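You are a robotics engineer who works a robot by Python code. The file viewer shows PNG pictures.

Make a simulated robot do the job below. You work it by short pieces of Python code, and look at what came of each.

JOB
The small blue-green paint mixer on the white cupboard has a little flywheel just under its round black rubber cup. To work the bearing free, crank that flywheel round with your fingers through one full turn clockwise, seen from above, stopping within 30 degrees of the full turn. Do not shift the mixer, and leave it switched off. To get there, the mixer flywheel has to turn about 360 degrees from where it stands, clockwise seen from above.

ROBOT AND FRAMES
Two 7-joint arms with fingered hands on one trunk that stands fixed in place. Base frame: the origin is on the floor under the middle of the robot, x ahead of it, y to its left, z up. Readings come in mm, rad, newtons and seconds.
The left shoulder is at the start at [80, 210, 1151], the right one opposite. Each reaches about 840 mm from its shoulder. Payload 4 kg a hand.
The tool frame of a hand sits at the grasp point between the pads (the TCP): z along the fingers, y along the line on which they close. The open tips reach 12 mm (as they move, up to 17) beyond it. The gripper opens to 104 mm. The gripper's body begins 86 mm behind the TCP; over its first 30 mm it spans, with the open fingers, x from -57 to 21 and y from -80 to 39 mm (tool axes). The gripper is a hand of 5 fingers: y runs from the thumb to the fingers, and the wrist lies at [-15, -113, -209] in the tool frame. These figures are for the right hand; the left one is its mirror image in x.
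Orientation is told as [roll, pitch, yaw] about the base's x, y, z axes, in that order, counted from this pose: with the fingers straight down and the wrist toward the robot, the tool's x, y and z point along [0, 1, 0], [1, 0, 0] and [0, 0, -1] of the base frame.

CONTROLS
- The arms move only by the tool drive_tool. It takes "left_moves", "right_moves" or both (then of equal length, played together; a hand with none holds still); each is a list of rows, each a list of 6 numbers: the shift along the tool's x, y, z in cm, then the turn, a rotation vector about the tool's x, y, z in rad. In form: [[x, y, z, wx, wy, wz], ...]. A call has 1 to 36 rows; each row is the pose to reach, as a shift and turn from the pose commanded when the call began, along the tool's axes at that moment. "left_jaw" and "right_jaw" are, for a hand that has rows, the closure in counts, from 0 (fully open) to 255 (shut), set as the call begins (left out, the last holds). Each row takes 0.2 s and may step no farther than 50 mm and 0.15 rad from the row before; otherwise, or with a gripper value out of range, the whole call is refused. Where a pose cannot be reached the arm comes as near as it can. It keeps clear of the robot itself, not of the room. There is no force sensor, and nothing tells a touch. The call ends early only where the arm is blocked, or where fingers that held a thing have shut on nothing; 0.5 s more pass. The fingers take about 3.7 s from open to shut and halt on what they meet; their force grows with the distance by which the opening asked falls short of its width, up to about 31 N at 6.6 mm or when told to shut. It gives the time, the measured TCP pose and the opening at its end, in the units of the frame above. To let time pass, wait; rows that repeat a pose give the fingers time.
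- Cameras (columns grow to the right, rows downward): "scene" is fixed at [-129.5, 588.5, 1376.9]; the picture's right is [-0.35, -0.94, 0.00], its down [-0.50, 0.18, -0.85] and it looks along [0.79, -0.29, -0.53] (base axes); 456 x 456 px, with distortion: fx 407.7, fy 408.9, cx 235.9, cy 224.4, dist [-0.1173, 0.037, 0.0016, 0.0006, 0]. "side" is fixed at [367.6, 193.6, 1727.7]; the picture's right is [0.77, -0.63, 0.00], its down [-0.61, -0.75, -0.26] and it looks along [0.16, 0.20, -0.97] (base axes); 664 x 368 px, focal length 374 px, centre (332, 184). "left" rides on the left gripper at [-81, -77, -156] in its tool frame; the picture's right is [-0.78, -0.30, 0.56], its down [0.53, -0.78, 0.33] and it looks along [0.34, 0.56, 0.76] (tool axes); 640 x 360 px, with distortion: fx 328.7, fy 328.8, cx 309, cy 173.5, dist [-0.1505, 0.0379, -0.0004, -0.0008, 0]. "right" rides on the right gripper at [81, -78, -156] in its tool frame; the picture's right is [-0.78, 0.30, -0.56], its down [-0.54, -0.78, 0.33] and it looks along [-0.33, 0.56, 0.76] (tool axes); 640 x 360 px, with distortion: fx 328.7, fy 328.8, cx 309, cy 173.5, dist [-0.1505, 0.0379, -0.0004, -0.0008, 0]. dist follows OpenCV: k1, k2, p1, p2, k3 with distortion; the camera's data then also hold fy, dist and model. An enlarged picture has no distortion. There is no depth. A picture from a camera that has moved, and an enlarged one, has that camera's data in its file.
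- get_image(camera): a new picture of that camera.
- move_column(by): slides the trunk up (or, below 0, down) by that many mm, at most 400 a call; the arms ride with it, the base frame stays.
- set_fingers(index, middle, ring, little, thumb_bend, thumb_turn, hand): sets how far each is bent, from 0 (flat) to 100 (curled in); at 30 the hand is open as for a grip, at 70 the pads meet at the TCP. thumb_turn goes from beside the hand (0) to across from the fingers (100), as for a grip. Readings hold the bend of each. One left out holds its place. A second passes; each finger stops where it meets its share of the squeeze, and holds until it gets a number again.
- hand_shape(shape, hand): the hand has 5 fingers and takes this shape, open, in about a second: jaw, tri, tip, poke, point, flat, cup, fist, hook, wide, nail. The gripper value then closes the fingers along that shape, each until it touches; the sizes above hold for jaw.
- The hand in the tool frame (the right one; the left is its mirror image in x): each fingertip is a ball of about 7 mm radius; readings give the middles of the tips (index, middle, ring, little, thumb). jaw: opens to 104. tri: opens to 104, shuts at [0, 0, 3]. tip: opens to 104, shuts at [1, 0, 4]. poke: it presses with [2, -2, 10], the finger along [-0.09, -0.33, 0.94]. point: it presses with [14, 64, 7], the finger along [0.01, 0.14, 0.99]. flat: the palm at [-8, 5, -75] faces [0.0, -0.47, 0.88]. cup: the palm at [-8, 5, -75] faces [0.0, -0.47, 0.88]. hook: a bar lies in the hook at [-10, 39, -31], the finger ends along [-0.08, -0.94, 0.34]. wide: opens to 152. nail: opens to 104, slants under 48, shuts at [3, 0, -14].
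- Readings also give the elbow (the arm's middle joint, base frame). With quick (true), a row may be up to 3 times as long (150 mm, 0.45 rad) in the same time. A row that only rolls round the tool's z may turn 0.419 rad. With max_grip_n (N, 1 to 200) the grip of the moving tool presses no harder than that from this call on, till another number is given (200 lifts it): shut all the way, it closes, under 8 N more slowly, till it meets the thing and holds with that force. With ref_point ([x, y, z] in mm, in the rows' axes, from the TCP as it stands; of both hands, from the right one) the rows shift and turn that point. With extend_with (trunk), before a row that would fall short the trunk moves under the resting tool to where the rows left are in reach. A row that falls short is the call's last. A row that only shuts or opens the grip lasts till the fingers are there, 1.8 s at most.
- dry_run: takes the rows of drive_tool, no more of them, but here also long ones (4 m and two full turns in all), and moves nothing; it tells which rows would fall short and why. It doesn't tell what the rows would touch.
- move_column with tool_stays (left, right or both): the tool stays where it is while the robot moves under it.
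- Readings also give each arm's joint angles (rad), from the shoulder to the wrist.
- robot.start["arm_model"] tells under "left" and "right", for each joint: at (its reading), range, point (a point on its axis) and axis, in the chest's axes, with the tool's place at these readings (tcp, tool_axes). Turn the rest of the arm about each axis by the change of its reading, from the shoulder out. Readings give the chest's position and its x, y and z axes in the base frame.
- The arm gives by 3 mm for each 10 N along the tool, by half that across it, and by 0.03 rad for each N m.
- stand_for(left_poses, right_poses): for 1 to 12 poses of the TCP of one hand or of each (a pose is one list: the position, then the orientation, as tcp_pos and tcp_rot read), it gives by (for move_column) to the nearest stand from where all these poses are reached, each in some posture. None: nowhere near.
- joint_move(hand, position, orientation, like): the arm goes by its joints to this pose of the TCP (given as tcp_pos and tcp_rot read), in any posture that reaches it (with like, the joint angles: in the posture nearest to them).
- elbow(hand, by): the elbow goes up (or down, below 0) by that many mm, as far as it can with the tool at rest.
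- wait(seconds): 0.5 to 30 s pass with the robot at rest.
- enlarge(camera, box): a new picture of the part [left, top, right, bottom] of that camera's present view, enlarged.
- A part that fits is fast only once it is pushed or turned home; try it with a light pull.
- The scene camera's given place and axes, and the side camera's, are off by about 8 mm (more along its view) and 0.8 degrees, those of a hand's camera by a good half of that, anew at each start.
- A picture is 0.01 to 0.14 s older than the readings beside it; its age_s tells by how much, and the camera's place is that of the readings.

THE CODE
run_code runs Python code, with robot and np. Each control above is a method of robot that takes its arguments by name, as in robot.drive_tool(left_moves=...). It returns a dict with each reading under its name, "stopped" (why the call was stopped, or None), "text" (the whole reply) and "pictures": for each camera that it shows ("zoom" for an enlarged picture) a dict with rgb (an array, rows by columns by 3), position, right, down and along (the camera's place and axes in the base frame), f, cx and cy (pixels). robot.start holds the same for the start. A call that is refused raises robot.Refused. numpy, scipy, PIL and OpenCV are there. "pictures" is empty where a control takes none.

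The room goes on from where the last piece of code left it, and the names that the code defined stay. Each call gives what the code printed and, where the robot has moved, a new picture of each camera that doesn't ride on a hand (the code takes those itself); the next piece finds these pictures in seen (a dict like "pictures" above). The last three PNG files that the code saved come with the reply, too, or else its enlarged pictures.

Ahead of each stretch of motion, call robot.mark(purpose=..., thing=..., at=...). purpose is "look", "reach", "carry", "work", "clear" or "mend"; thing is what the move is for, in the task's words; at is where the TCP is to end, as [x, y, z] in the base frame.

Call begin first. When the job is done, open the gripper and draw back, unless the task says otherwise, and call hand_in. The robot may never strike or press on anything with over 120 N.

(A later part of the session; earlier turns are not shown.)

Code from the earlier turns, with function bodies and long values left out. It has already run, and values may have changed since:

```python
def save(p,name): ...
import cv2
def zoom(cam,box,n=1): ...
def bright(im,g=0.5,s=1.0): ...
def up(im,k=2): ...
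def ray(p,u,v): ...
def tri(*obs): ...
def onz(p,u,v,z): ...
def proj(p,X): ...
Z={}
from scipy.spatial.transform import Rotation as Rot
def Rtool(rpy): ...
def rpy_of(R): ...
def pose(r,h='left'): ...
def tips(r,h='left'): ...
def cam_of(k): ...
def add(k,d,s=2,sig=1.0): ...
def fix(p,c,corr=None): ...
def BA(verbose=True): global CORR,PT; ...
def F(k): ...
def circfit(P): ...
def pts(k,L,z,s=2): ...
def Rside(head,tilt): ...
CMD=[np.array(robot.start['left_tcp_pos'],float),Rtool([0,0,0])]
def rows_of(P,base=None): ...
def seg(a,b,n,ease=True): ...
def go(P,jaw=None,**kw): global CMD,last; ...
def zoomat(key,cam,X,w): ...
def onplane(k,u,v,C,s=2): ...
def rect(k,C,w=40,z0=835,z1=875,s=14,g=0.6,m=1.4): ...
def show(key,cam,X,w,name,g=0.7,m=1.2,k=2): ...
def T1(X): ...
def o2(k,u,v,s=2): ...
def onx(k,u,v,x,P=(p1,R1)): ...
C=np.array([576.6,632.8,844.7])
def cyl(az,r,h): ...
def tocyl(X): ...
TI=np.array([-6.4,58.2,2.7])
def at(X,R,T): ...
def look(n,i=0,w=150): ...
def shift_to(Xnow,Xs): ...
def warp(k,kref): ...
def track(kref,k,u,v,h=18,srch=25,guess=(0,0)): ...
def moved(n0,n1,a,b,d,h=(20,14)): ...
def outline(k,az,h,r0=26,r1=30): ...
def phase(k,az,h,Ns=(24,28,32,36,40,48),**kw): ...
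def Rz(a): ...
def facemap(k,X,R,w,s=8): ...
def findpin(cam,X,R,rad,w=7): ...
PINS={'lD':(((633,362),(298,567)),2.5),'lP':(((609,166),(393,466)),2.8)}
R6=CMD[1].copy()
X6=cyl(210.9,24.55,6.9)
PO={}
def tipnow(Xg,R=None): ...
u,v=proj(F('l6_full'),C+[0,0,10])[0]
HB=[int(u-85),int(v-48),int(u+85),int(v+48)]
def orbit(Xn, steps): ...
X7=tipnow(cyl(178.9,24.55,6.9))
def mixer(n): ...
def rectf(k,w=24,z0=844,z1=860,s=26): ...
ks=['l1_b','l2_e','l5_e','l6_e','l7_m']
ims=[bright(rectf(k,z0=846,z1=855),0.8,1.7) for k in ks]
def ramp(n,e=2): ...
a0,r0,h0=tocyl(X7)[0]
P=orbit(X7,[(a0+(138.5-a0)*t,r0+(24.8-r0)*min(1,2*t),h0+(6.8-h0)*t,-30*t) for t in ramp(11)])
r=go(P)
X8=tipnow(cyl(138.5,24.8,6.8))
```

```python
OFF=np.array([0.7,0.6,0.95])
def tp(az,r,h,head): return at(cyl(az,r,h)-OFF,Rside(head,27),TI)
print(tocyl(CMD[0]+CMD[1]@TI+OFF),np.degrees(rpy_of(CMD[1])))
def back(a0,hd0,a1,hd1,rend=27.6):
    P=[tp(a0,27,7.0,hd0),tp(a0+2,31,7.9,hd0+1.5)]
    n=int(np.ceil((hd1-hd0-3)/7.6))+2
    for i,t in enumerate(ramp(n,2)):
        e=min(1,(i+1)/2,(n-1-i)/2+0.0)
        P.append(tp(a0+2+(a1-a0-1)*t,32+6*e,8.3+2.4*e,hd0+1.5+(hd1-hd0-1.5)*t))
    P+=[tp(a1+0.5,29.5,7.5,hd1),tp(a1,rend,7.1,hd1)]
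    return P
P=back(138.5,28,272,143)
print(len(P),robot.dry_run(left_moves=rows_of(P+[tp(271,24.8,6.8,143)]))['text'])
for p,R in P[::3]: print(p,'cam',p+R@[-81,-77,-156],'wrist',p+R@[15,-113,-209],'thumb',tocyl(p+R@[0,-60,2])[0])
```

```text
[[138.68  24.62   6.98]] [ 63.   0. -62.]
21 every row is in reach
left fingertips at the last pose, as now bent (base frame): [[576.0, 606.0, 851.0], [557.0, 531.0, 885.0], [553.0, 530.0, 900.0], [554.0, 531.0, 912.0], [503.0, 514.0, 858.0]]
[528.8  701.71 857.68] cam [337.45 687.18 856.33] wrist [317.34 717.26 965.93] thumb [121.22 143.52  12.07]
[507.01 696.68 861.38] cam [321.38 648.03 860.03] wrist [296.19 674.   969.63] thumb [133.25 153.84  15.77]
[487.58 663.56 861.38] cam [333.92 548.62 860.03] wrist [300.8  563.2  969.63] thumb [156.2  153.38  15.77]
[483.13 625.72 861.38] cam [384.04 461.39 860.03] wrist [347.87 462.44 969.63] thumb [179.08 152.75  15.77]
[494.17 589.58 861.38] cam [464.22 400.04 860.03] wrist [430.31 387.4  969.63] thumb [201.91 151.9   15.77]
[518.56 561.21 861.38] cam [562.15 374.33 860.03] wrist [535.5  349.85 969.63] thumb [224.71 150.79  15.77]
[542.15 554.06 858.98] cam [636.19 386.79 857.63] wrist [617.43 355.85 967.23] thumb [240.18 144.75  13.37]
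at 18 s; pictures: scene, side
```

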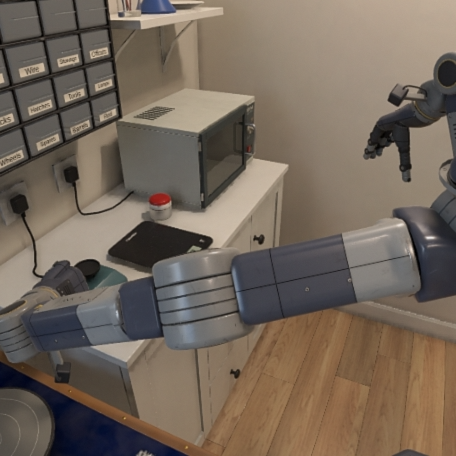

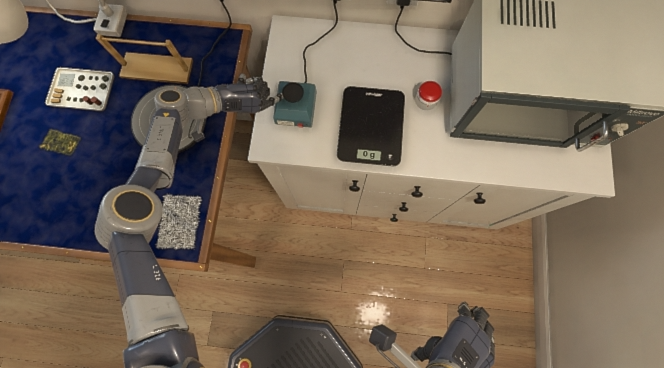

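```python
robot.mark(purpose='reach',thing='mixer flywheel',at=[float(v) for v in P[-1][0]])
r=go(P)
def check(n,Xg):
    look(n,w=220);print(last['left_joint angles'],last['left_elbow'],last['chest position'])
    X=tipnow(Xg);mixer(n)
    Z['l%d_e'%n]=zoom('left',HB);print('finger in hand cam',track('l4_e','l%d_e'%n,280,130,40))
    zoomat('l%d_m'%n,'left',C+[0,0,6],110)
    save(np.vstack([rect('l%d_d'%n,C,w=44)[:,:1232],bright(rectf('l%d_m'%n,z0=846,z1=855),0.8,1.7)[:,8:1240]]),'a.png')
    print('offset',X-(CMD[0]+CMD[1]@TI));return X
X9=check(9,cyl(272,27.6,7.1))
```

```text
stopped None t 22.7 pos [541.4 558.3 858.3] err [-0.04 -0.14  0.52] [-0.17 -0.13  0.17] gap 103.4
cam [[283.35 245.43  11.4 ]]
sc_9 px/mm 9.59709423212612
si_9 px/mm 6.329591272401493
[0.419, 1.141, -0.906, 0.358, -0.37, -1.585, 0.517] [317.9, 333.0, 1015.8] [3.0, 1.0, 1150.9]
  pin lD [272.79  27.54   7.6 ] miss 0.07 q 0.59 0.61
  pin lP [272.49  27.38   7.75] miss 0.02 q 0.59 0.59
mixer px [-0.01 -0.04] [-0.02 -0.02] [ 0.04 -0.06] facets [(28, 0.067, -6.1)] [(28, 0.093, 6.3)]
finger in hand cam (array([ 0.01, -0.17]), 0.9)
offset [1.   0.75 1.53]
at 23 s; pictures: scene, side, b.png, c.png, a.png
```

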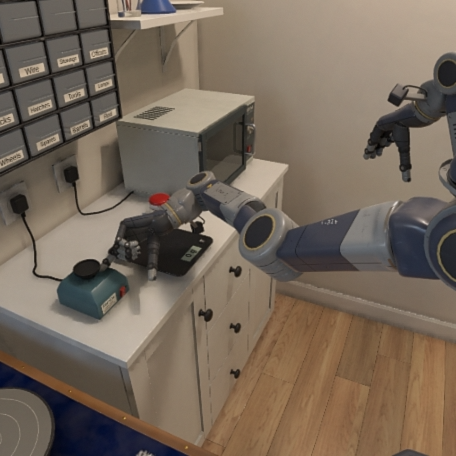

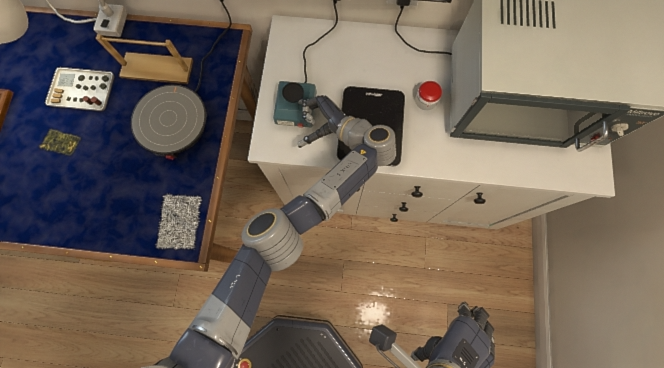

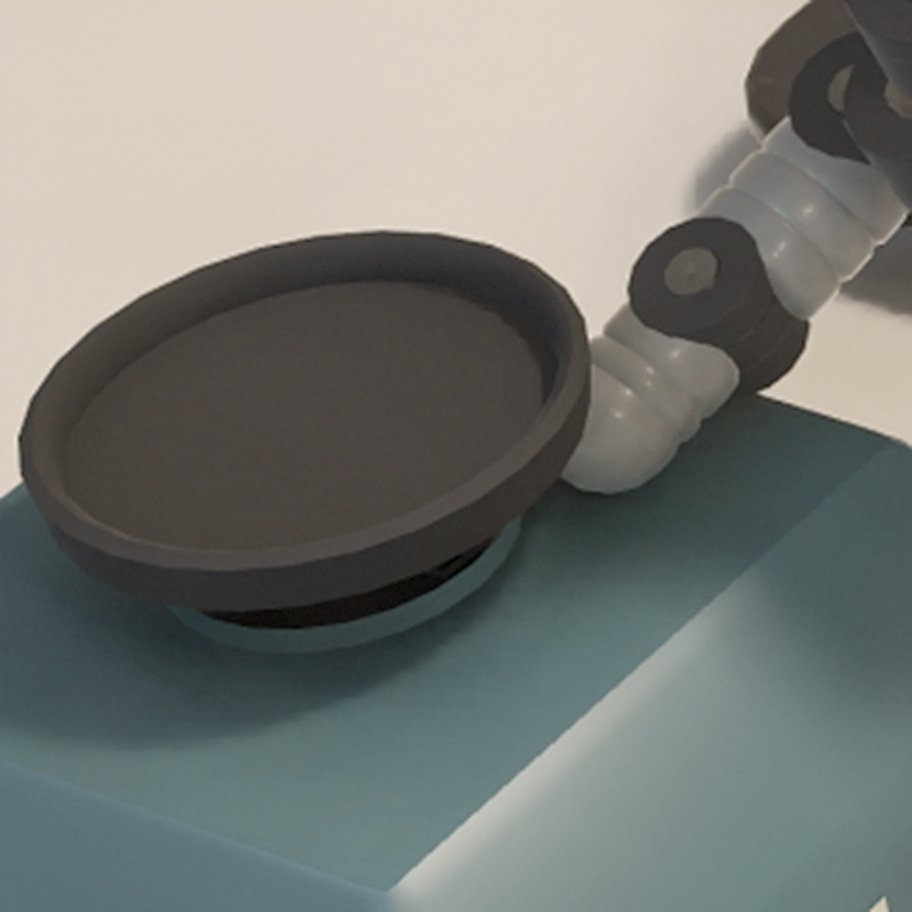

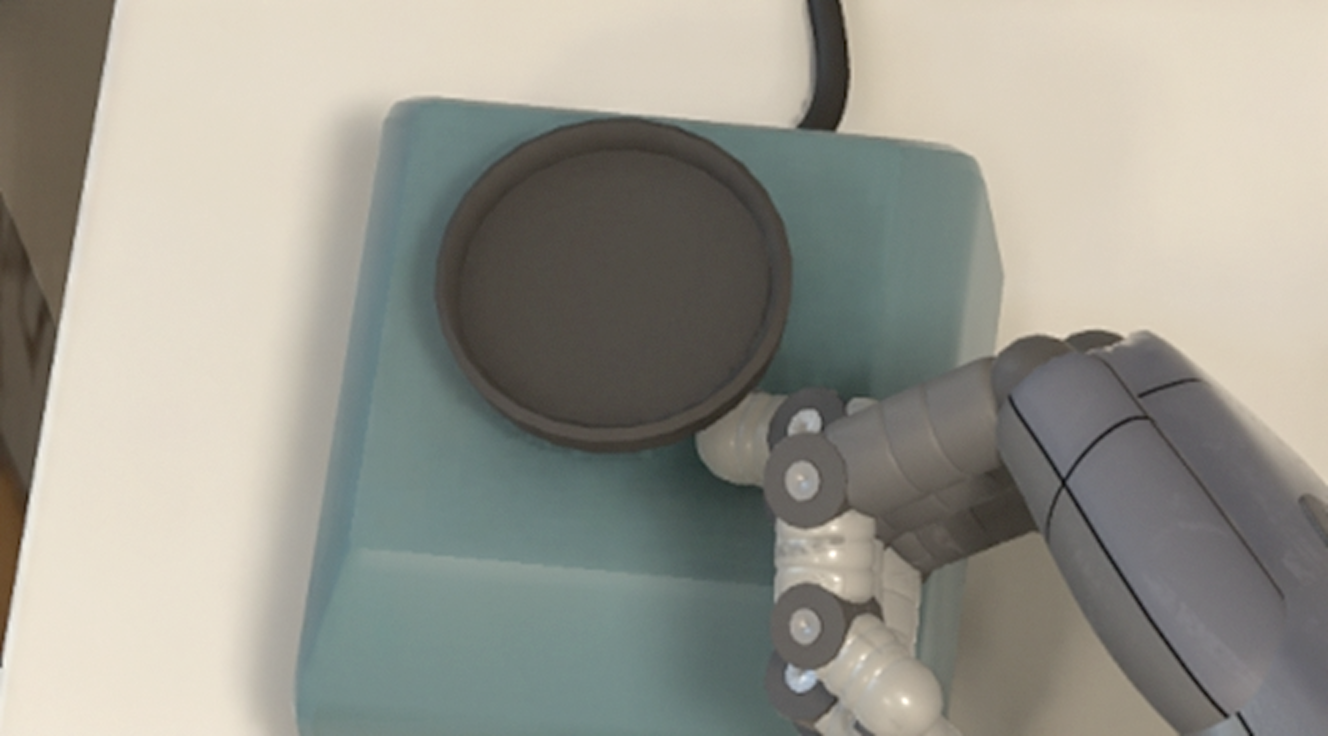

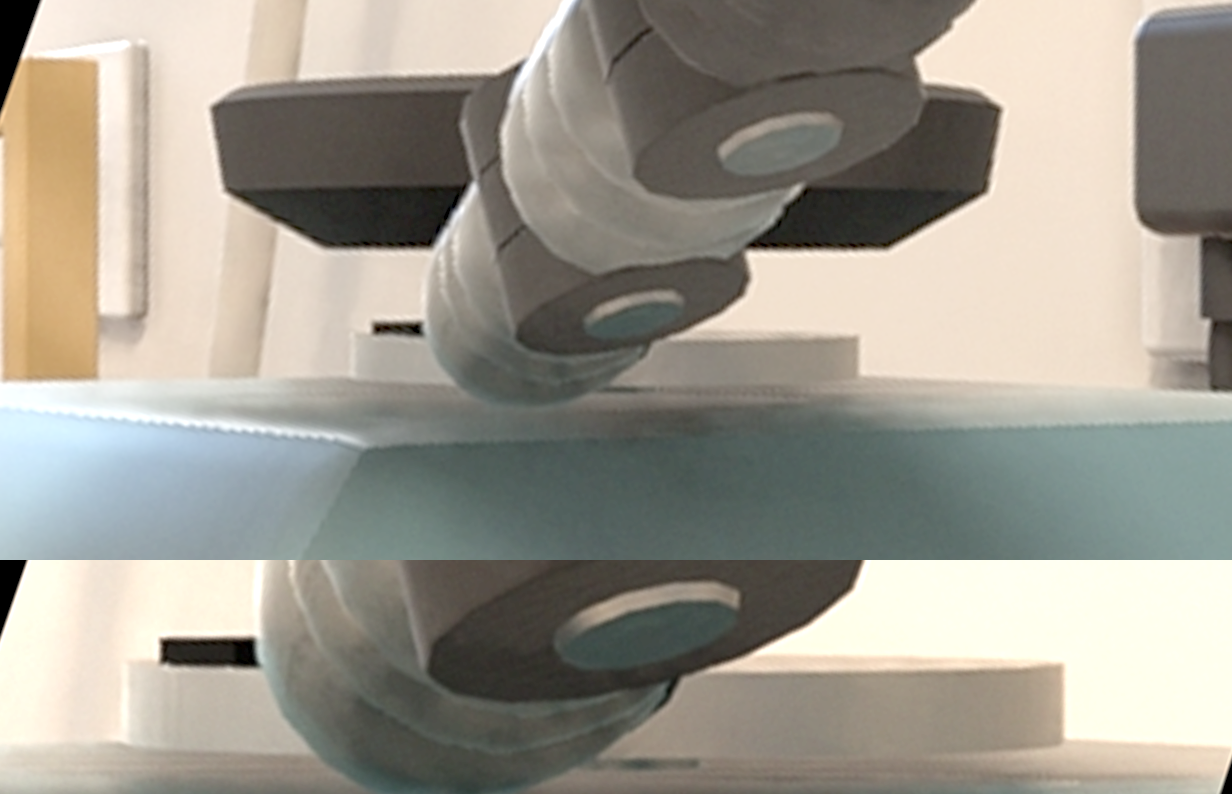

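```python
def stroke(a0,hd0,a1,hd1,h0=6.45,h1=6.75,r=24.8):
    P=[tp(a0+0.5,26.2,6.7,hd0),tp(a0,r+0.2,h0,hd0)]
    n=int(np.ceil((hd0-hd1)/3.9))+2
    for t in ramp(n,2): P.append(tp(a0+(a1-a0)*t,r,h0+(h1-h0)*min(1,2*t),hd0+(hd1-hd0)*t))
    return P
P=stroke(271.3,143,139,28);print(len(P))
robot.mark(purpose='work',thing='mixer flywheel',at=[float(v) for v in P[-1][0]])
r=go(P);X10=check(10,cyl(139,24.8,6.8))
```

```text
34
stopped None t 29.7 pos [527.8 699.  858.9] err [-2.5  -1.09  1.47] [-0.04  0.21 -0.11] gap 102.7
cam [[166.76 240.09  11.7 ]]
sc_10 px/mm 9.698050283835757
si_10 px/mm 6.408474099186277
[1.272, 1.356, -2.234, 0.333, 0.347, 1.103, 0.014] [149.1, 498.4, 1100.8] [2.1, 3.8, 1151.6]
  pin lD [140.81  24.89   7.17] miss 0.36 q 0.22 0.47
  pin lP [140.35  24.98   7.08] miss 0.22 q 0.15 0.35
mixer px [0.05 0.13] [-0.26  0.12] [-0.16  0.13] facets [(28, 0.064, -6.0)] [(28, 0.057, -5.9)]
finger in hand cam (array([3.36, 0.5 ]), 0.91)
offset [0.16 0.16 1.33]
at 30 s; pictures: scene, side, b.png, c.png, a.png
```

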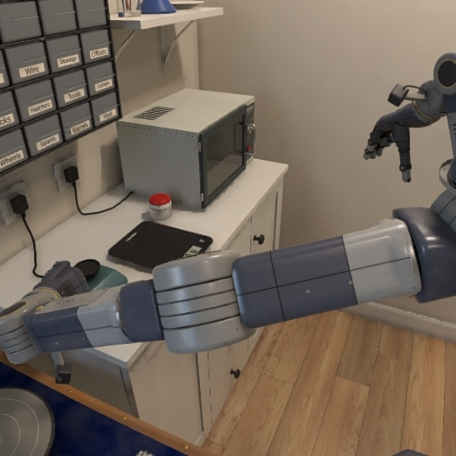

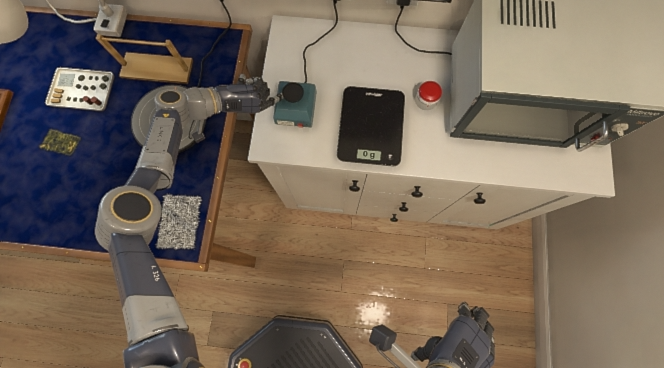

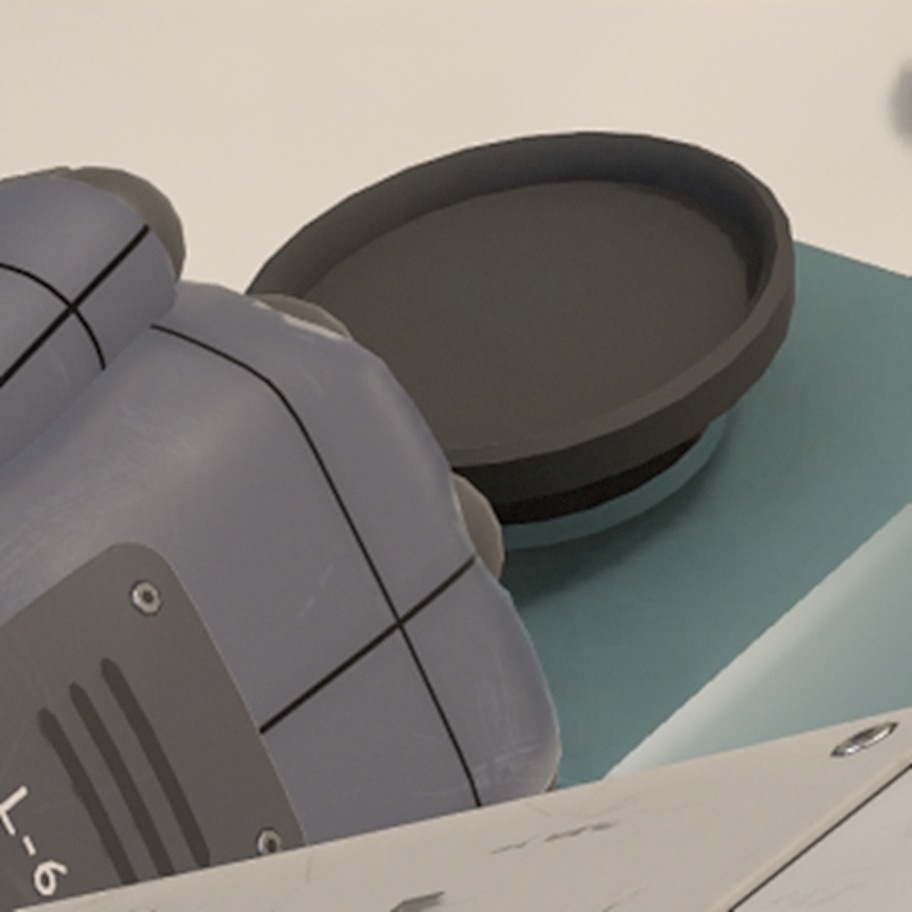

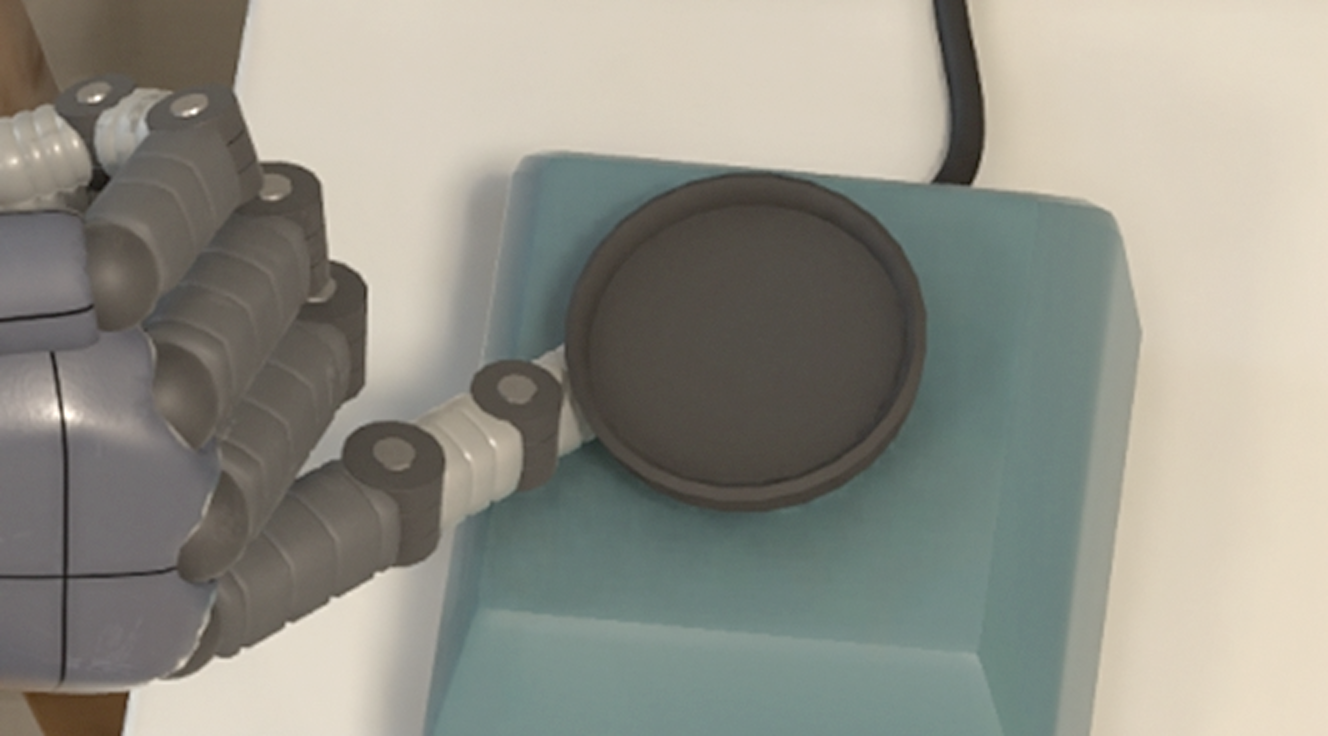

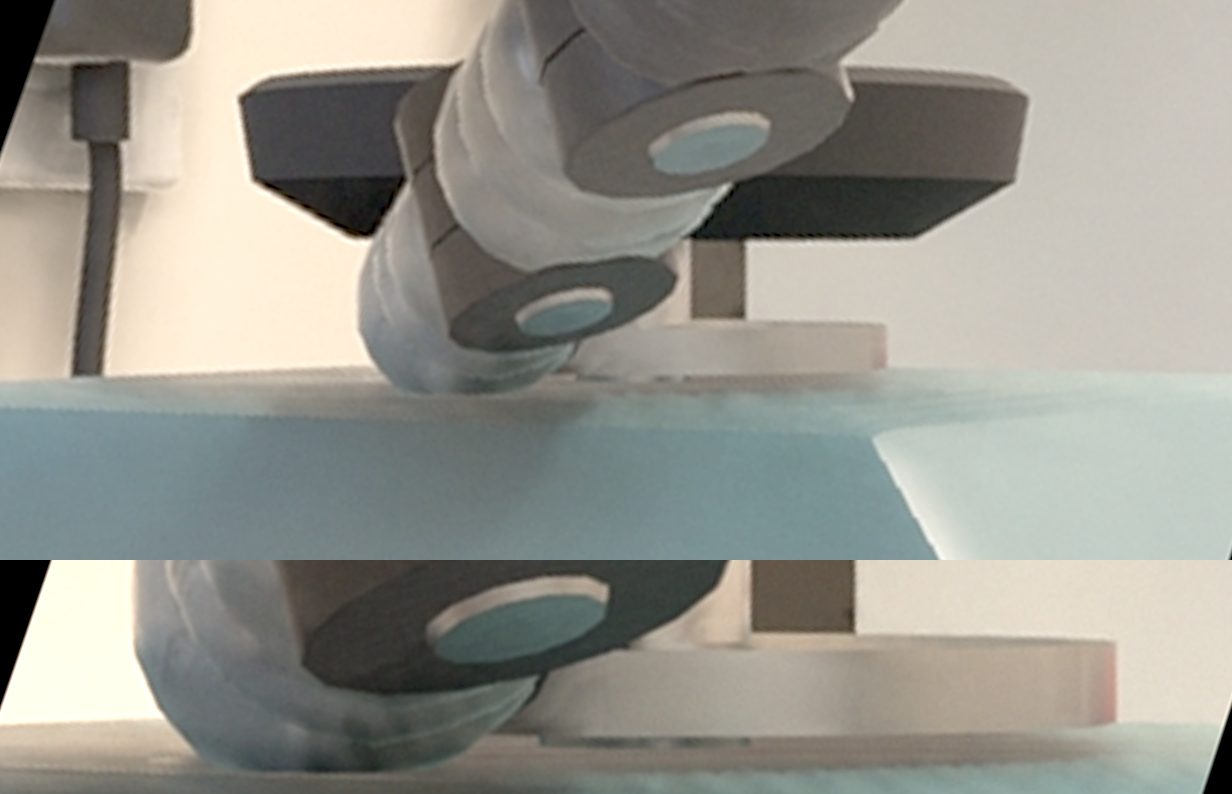

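```python
P=back(139,28,272,143)
robot.mark(purpose='reach',thing='mixer flywheel',at=[float(v) for v in P[-1][0]])
r=go(P);X11=check(11,cyl(272,27.6,7.1))
```

```text
stopped None t 34.3 pos [540.9 556.3 861.1] err [-0.54 -2.14  3.32] [-0.19  0.32  0.23] gap 103.5
cam [[283.29 245.58  11.13]]
sc_11 px/mm 9.597349382611869
si_11 px/mm 6.430355443555545
[0.417, 1.143, -0.922, 0.353, -0.356, -1.585, 0.518] [320.0, 335.0, 1015.8] [3.5, 1.8, 1152.1]
  pin lD [272.36  27.7    7.82] miss 0.18 q 0.59 0.61
  pin lP [272.19  27.59   7.89] miss 0.07 q 0.59 0.59
mixer px [-0.11  0.  ] [-0.18  0.09] [-0.11  0.08] facets [(28, 0.065, -6.2)] [(28, 0.075, -5.7)]
finger in hand cam (array([-0.22,  0.25]), 0.91)
offset [0.84 0.56 1.71]
at 34 s; pictures: scene, side, b.png, c.png, a.png
```

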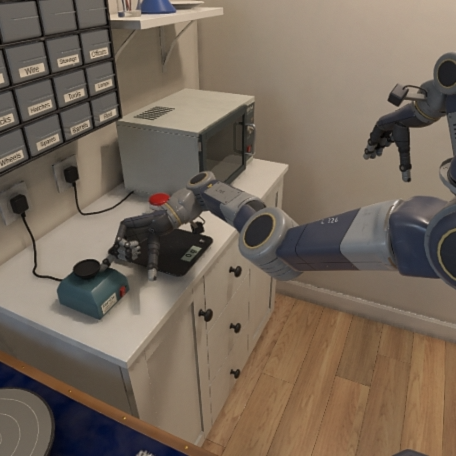

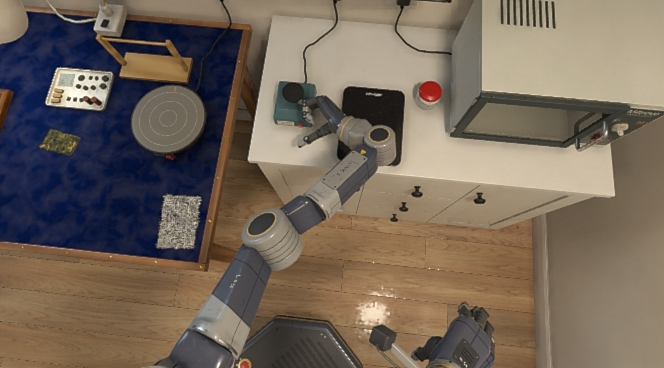

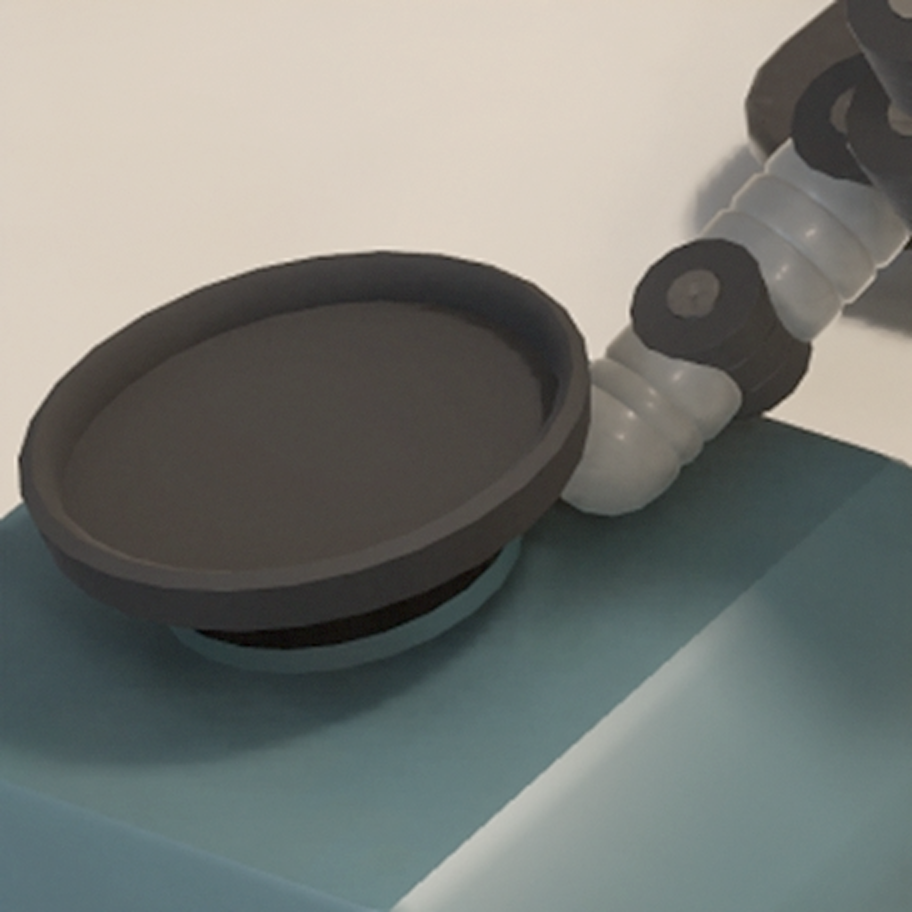

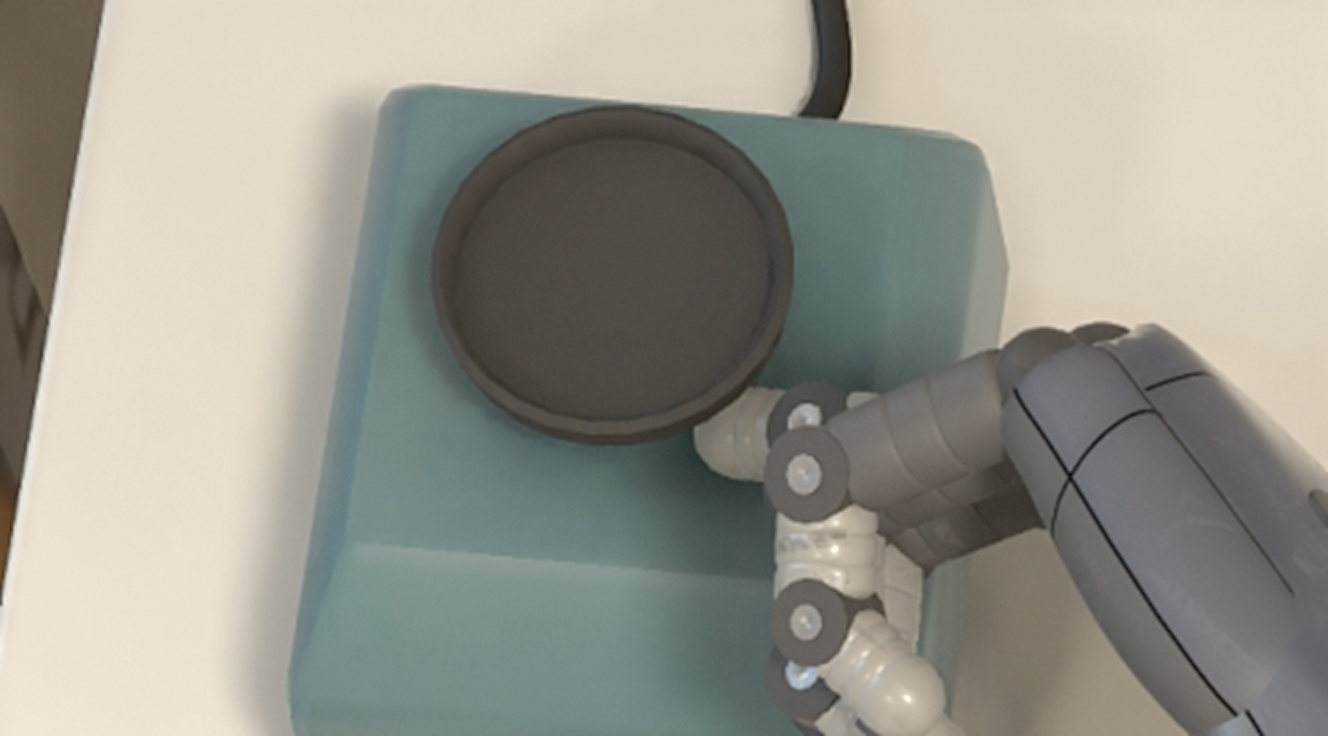

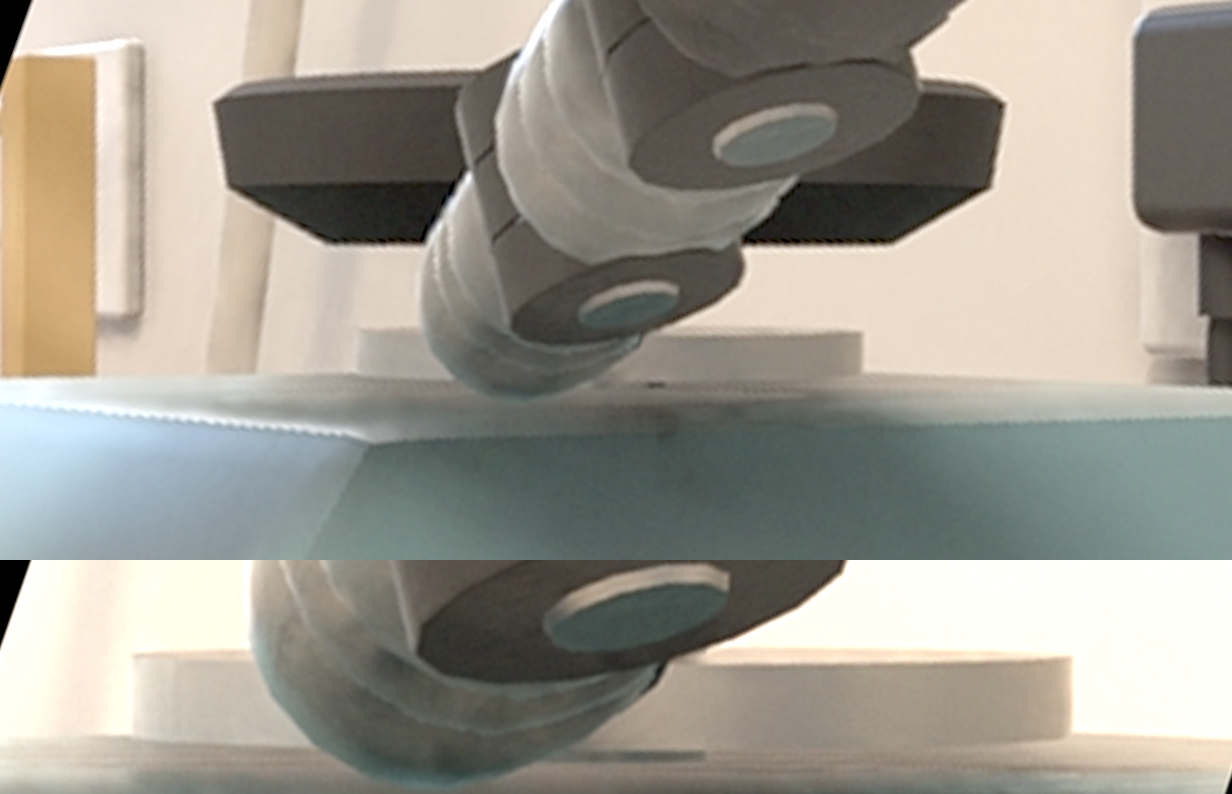

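```python
show('l11_z','left',C+[0,0,6],70,'a.png',1.0,1.2)
show('sc_11z','scene',cyl(170,14,5),30,'b.png',0.6,4.0)
def markpts(az):
    return np.array([C+Rz(az)@[r,w,h] for r in (10,17) for w in (-3,3) for h in (4.8,5.8)])
for az in (100,120,130,140,150): print(az,proj(F('sc_11z'),markpts(az)[4:]).mean(0)*2,proj(F('l11_z'),markpts(az)).mean(0)*2)
```

```text
l11_z px/mm 23.901337620928008
sc_11z px/mm 14.208515562085969
100 [243.93 408.2 ] [658.53 349.09]
120 [278.19 448.92] [693.59 449.22]
130 [305.48 464.2 ] [710.47 496.45]
140 [338.5  475.39] [726.31 540.14]
150 [376.23 482.12] [740.7  579.09]
at 34 s; pictures: a.png, b.png
```

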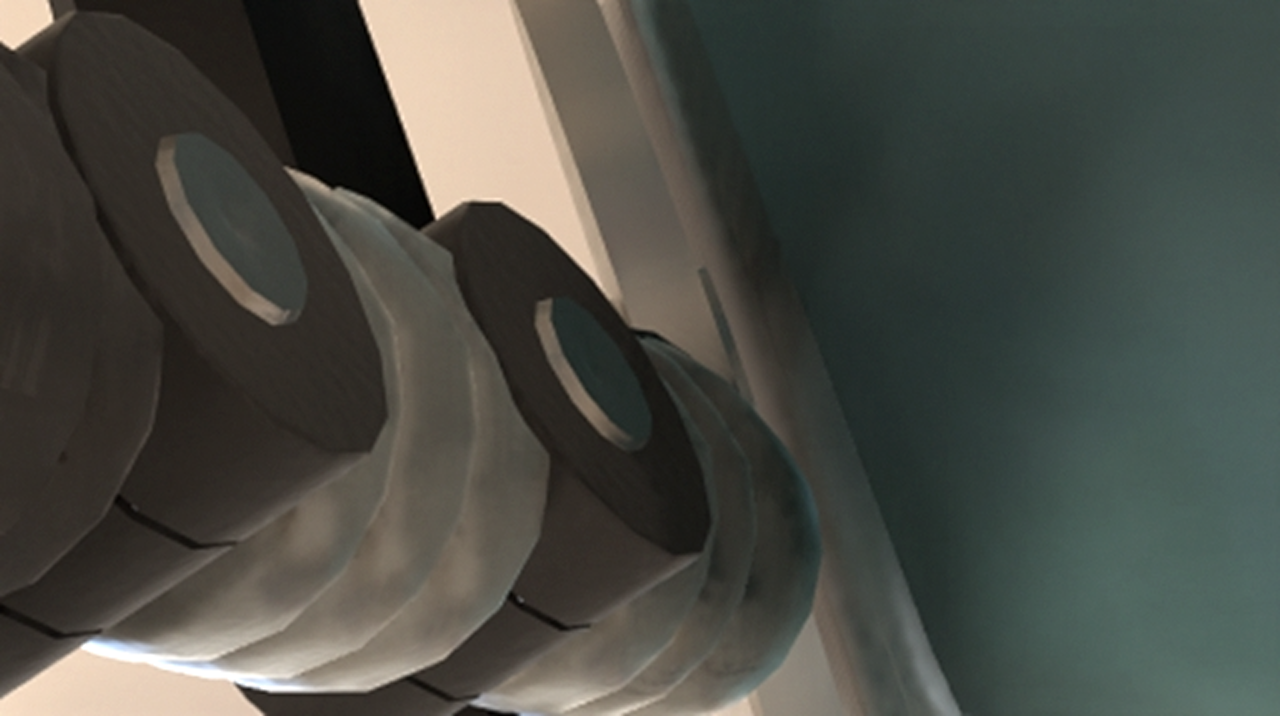

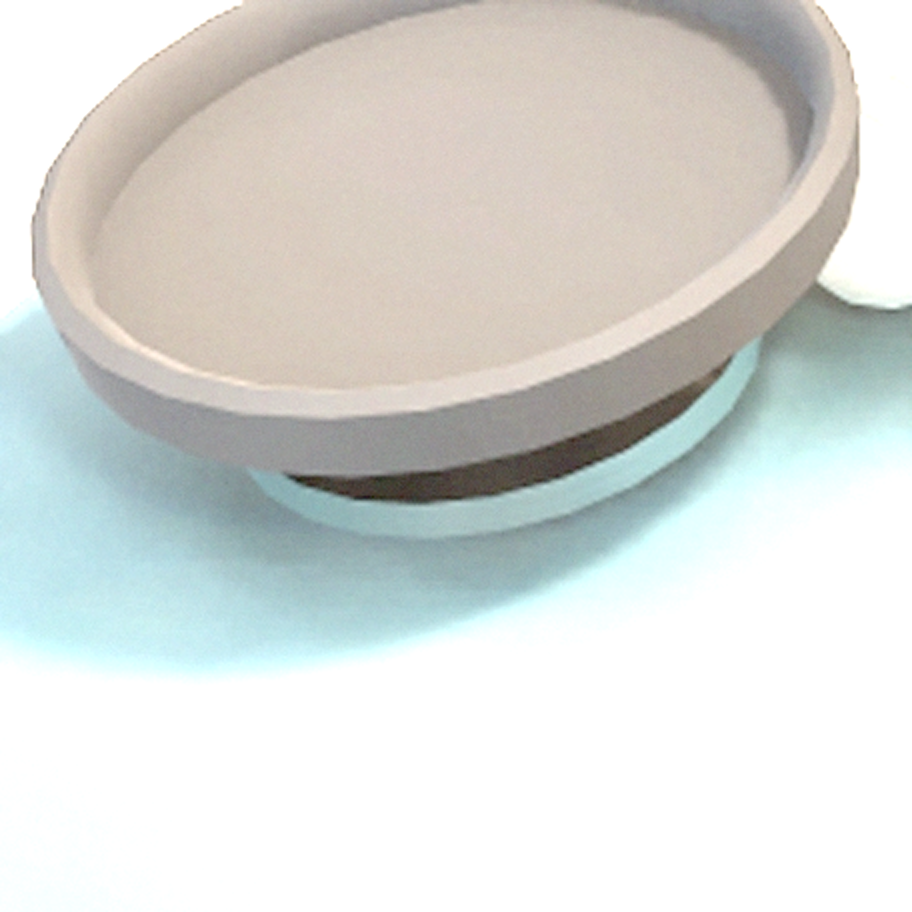

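```python
Z['sc_c11']=zoom('scene',[76,266,104,286])
A=Z['sc_c2']['rgb'][225:295,60:220];B=Z['sc_c11']['rgb'][225:295,60:220]
im=np.vstack([up(bright(A,0.8,6),7),up(bright(B,0.8,6),7)]).copy()
for az in range(110,180,10):
    q=(proj(F('sc_c2'),cyl(az,18,1.8))[0]-[60,225]+0.5)*7;cv2.putText(im,str(az),(int(q[0])-15,int(q[1])+20),0,0.5,(255,0,0));cv2.circle(im,(int(q[0]),int(q[1])),2,(255,0,0))
    q=(proj(F('sc_c2'),cyl(az,18,4.5))[0]-[60,225]+0.5)*7
    for dy in (0,490): cv2.circle(im,(int(q[0]),int(q[1])+dy),2,(255,0,0))
save(im,'a.png')
```

```text
at 34 s; pictures: a.png
```

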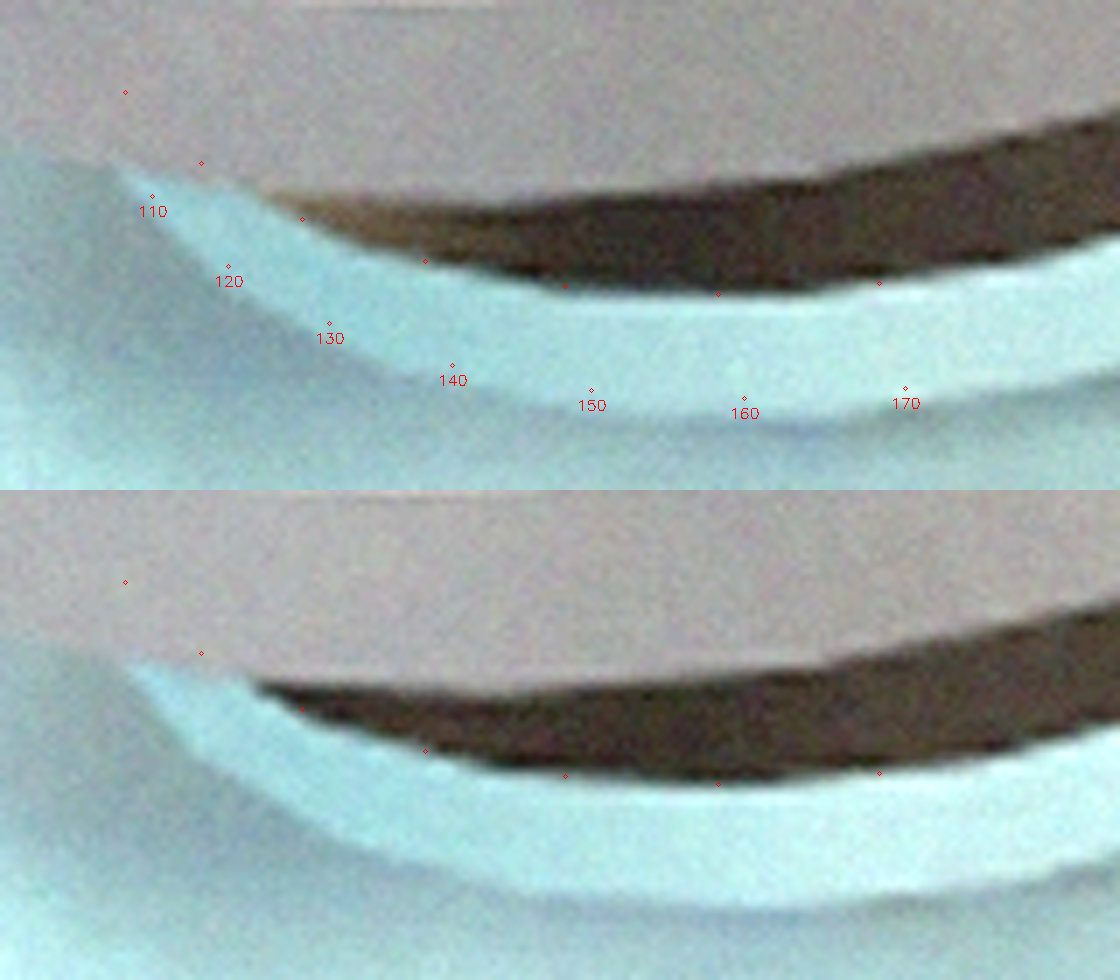

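```python
P=stroke(271.0,143,138,28,h0=6.3,h1=6.55,r=24.25);print(len(P))
robot.mark(purpose='work',thing='mixer flywheel',at=[float(v) for v in P[-1][0]])
r=go(P);X12=check(12,cyl(138,24.3,6.8))
```

```text
34
stopped None t 41.6 pos [529.8 700.7 859.5] err [-1.2   0.65  2.27] [-0.07  0.26 -0.22] gap 102.5
cam [[166.72 239.32  11.9 ]]
sc_12 px/mm 9.671940190898544
si_12 px/mm 6.405339413963817
[1.269, 1.349, -2.199, 0.319, 0.309, 1.107, 0.024] [152.2, 495.0, 1095.8] [2.4, 2.6, 1152.6]
  pin lD [139.32  24.51   7.51] miss 0.39 q 0.22 0.46
  pin lP [137.12  24.61   6.41] miss 0.38 q 0.15 0.41
mixer px [0.1  0.09] [-0.25  0.09] [-0.13  0.1 ] facets [(28, 0.069, -6.3)] [(28, 0.054, -6.2)]
finger in hand cam (array([6.07, 3.52]), 0.9)
offset [0.41 0.74 1.36]
at 42 s; pictures: scene, side, b.png, c.png, a.png
```

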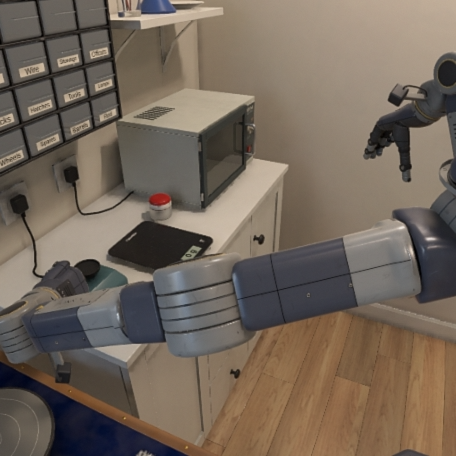

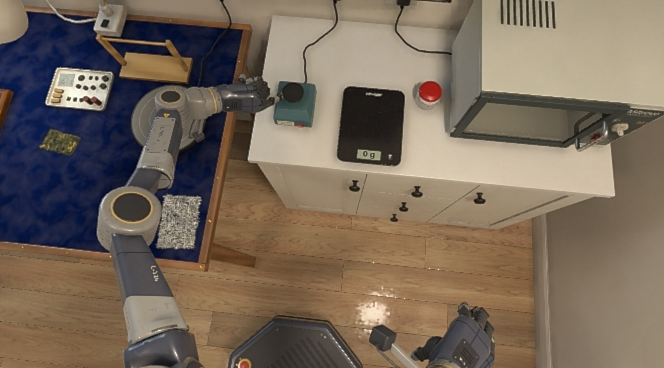

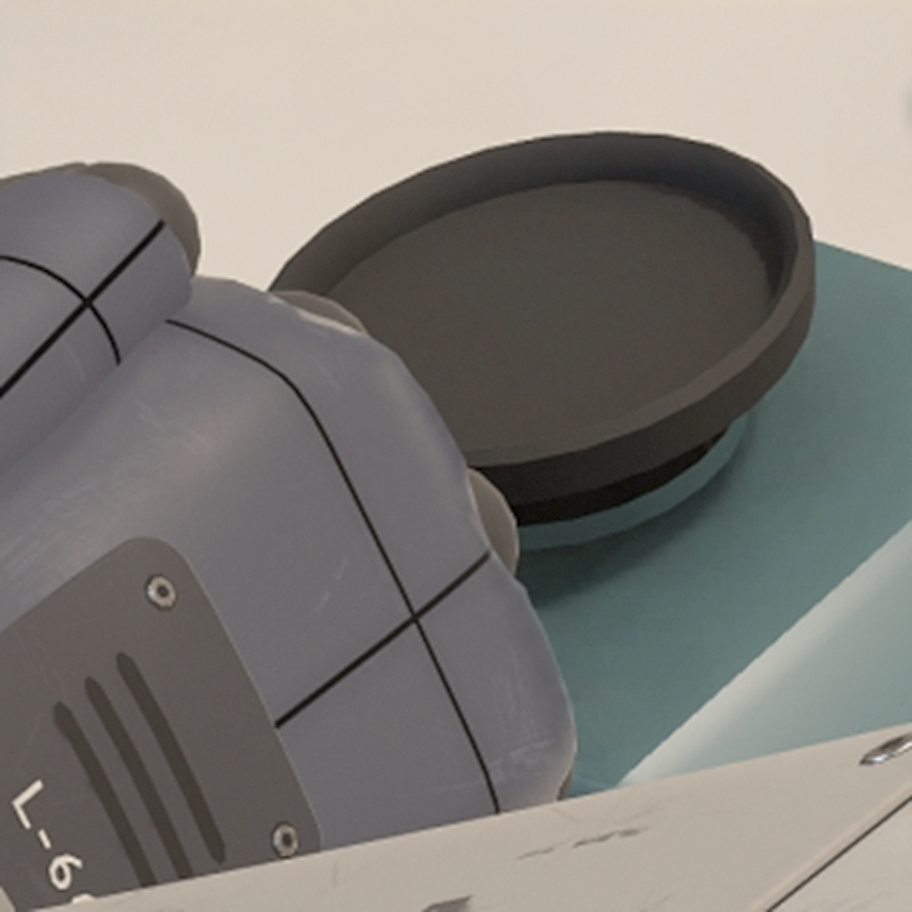

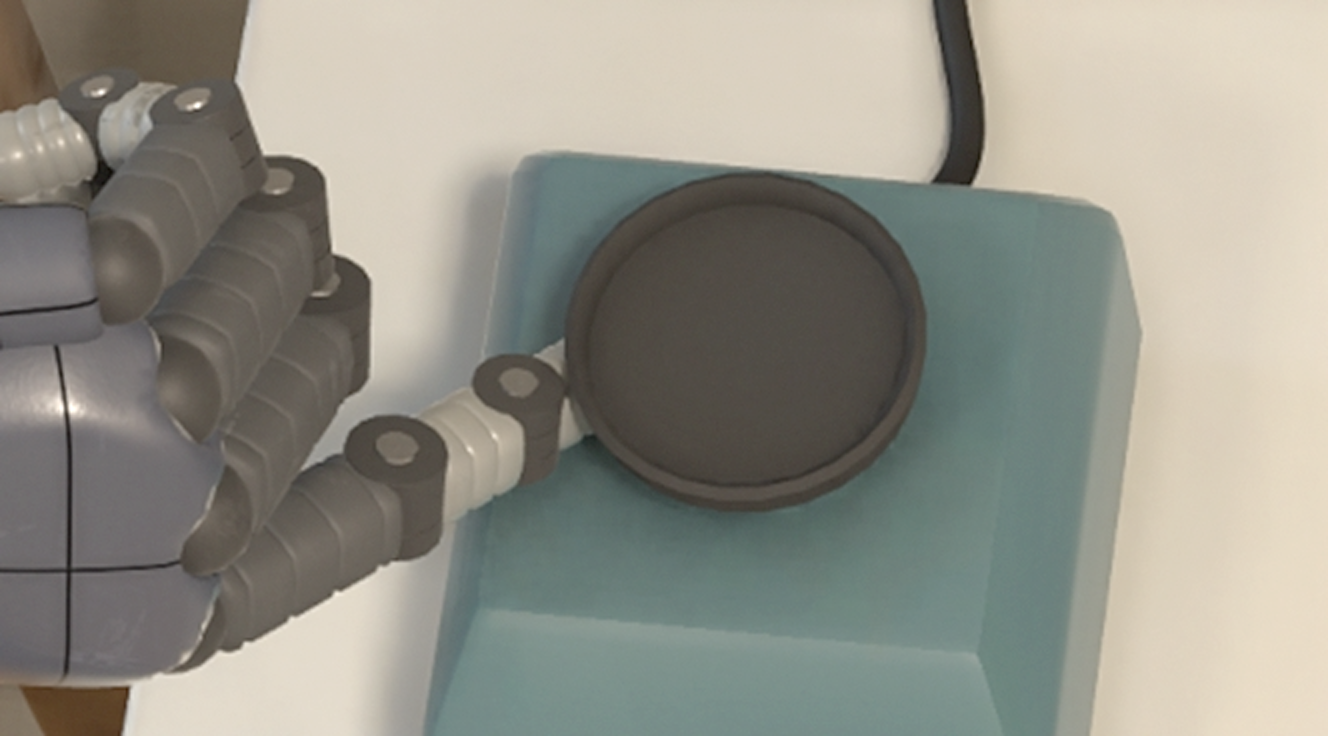

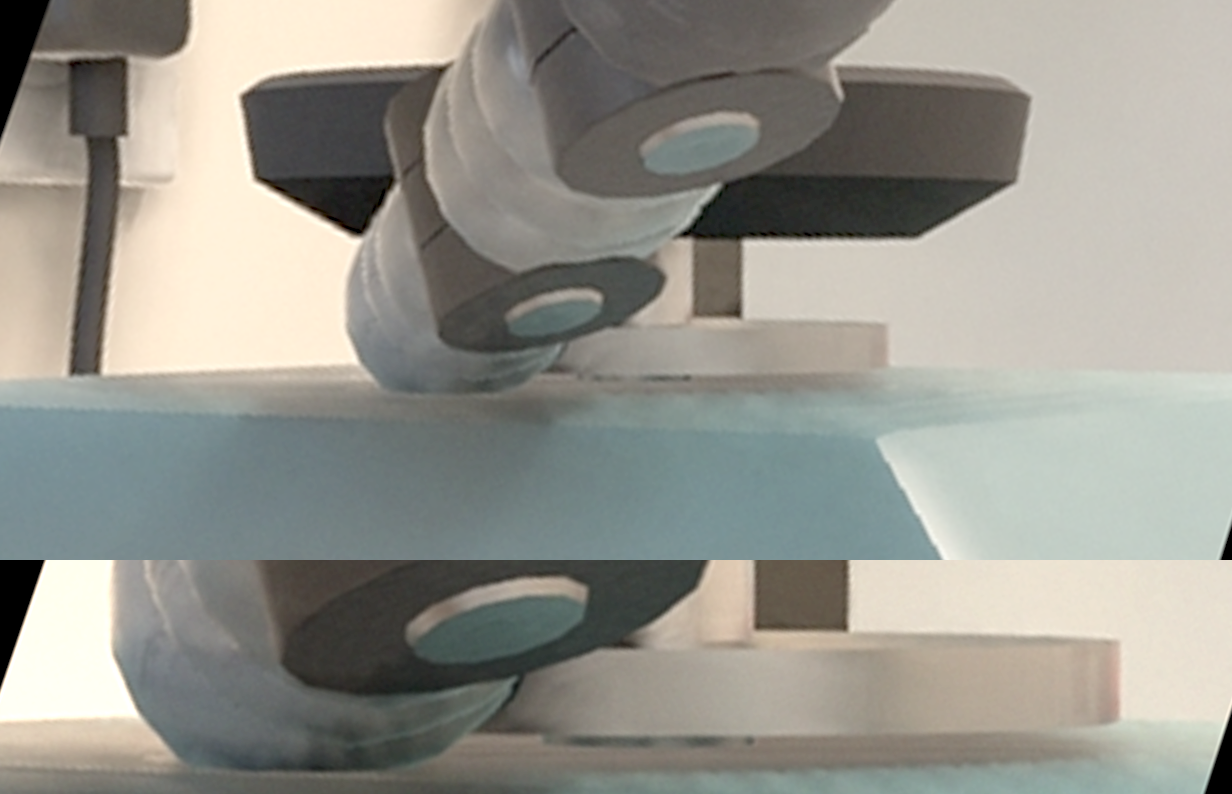

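```python
P=back(138,28,219.5,95)
robot.mark(purpose='reach',thing='mixer flywheel',at=[float(v) for v in P[-1][0]])
r=go(P);X13=check(13,cyl(219.5,27.6,7.1))
```

```text
stopped None t 44.8 pos [494.8 610.2 859.3] err [-1.78  0.13  1.52] [-0.14 -0.07  0.1 ] gap 103.2
cam [[234.84 245.8   10.61]]
sc_13 px/mm 9.701171570329972
si_13 px/mm 6.336479989735188
[1.393, 0.787, -1.368, 1.459, -0.309, -0.993, -0.038] [96.3, 420.0, 939.7] [2.3, 1.5, 1151.3]
  pin lD [218.44  27.54   7.32] miss 0.23 q 0.49 0.48
  pin lP [218.15  27.43   7.3 ] miss 0.15 q 0.46 0.49
mixer px [ 0.09 -0.07] [-0.06  0.01] [ 0.03 -0.05] facets [(28, 0.065, -6.2)] [(28, 0.065, 6.2)]
finger in hand cam (array([ 0.11, -0.35]), 0.96)
offset [0.43 1.12 1.16]
at 45 s; pictures: scene, side, b.png, c.png, a.png
```

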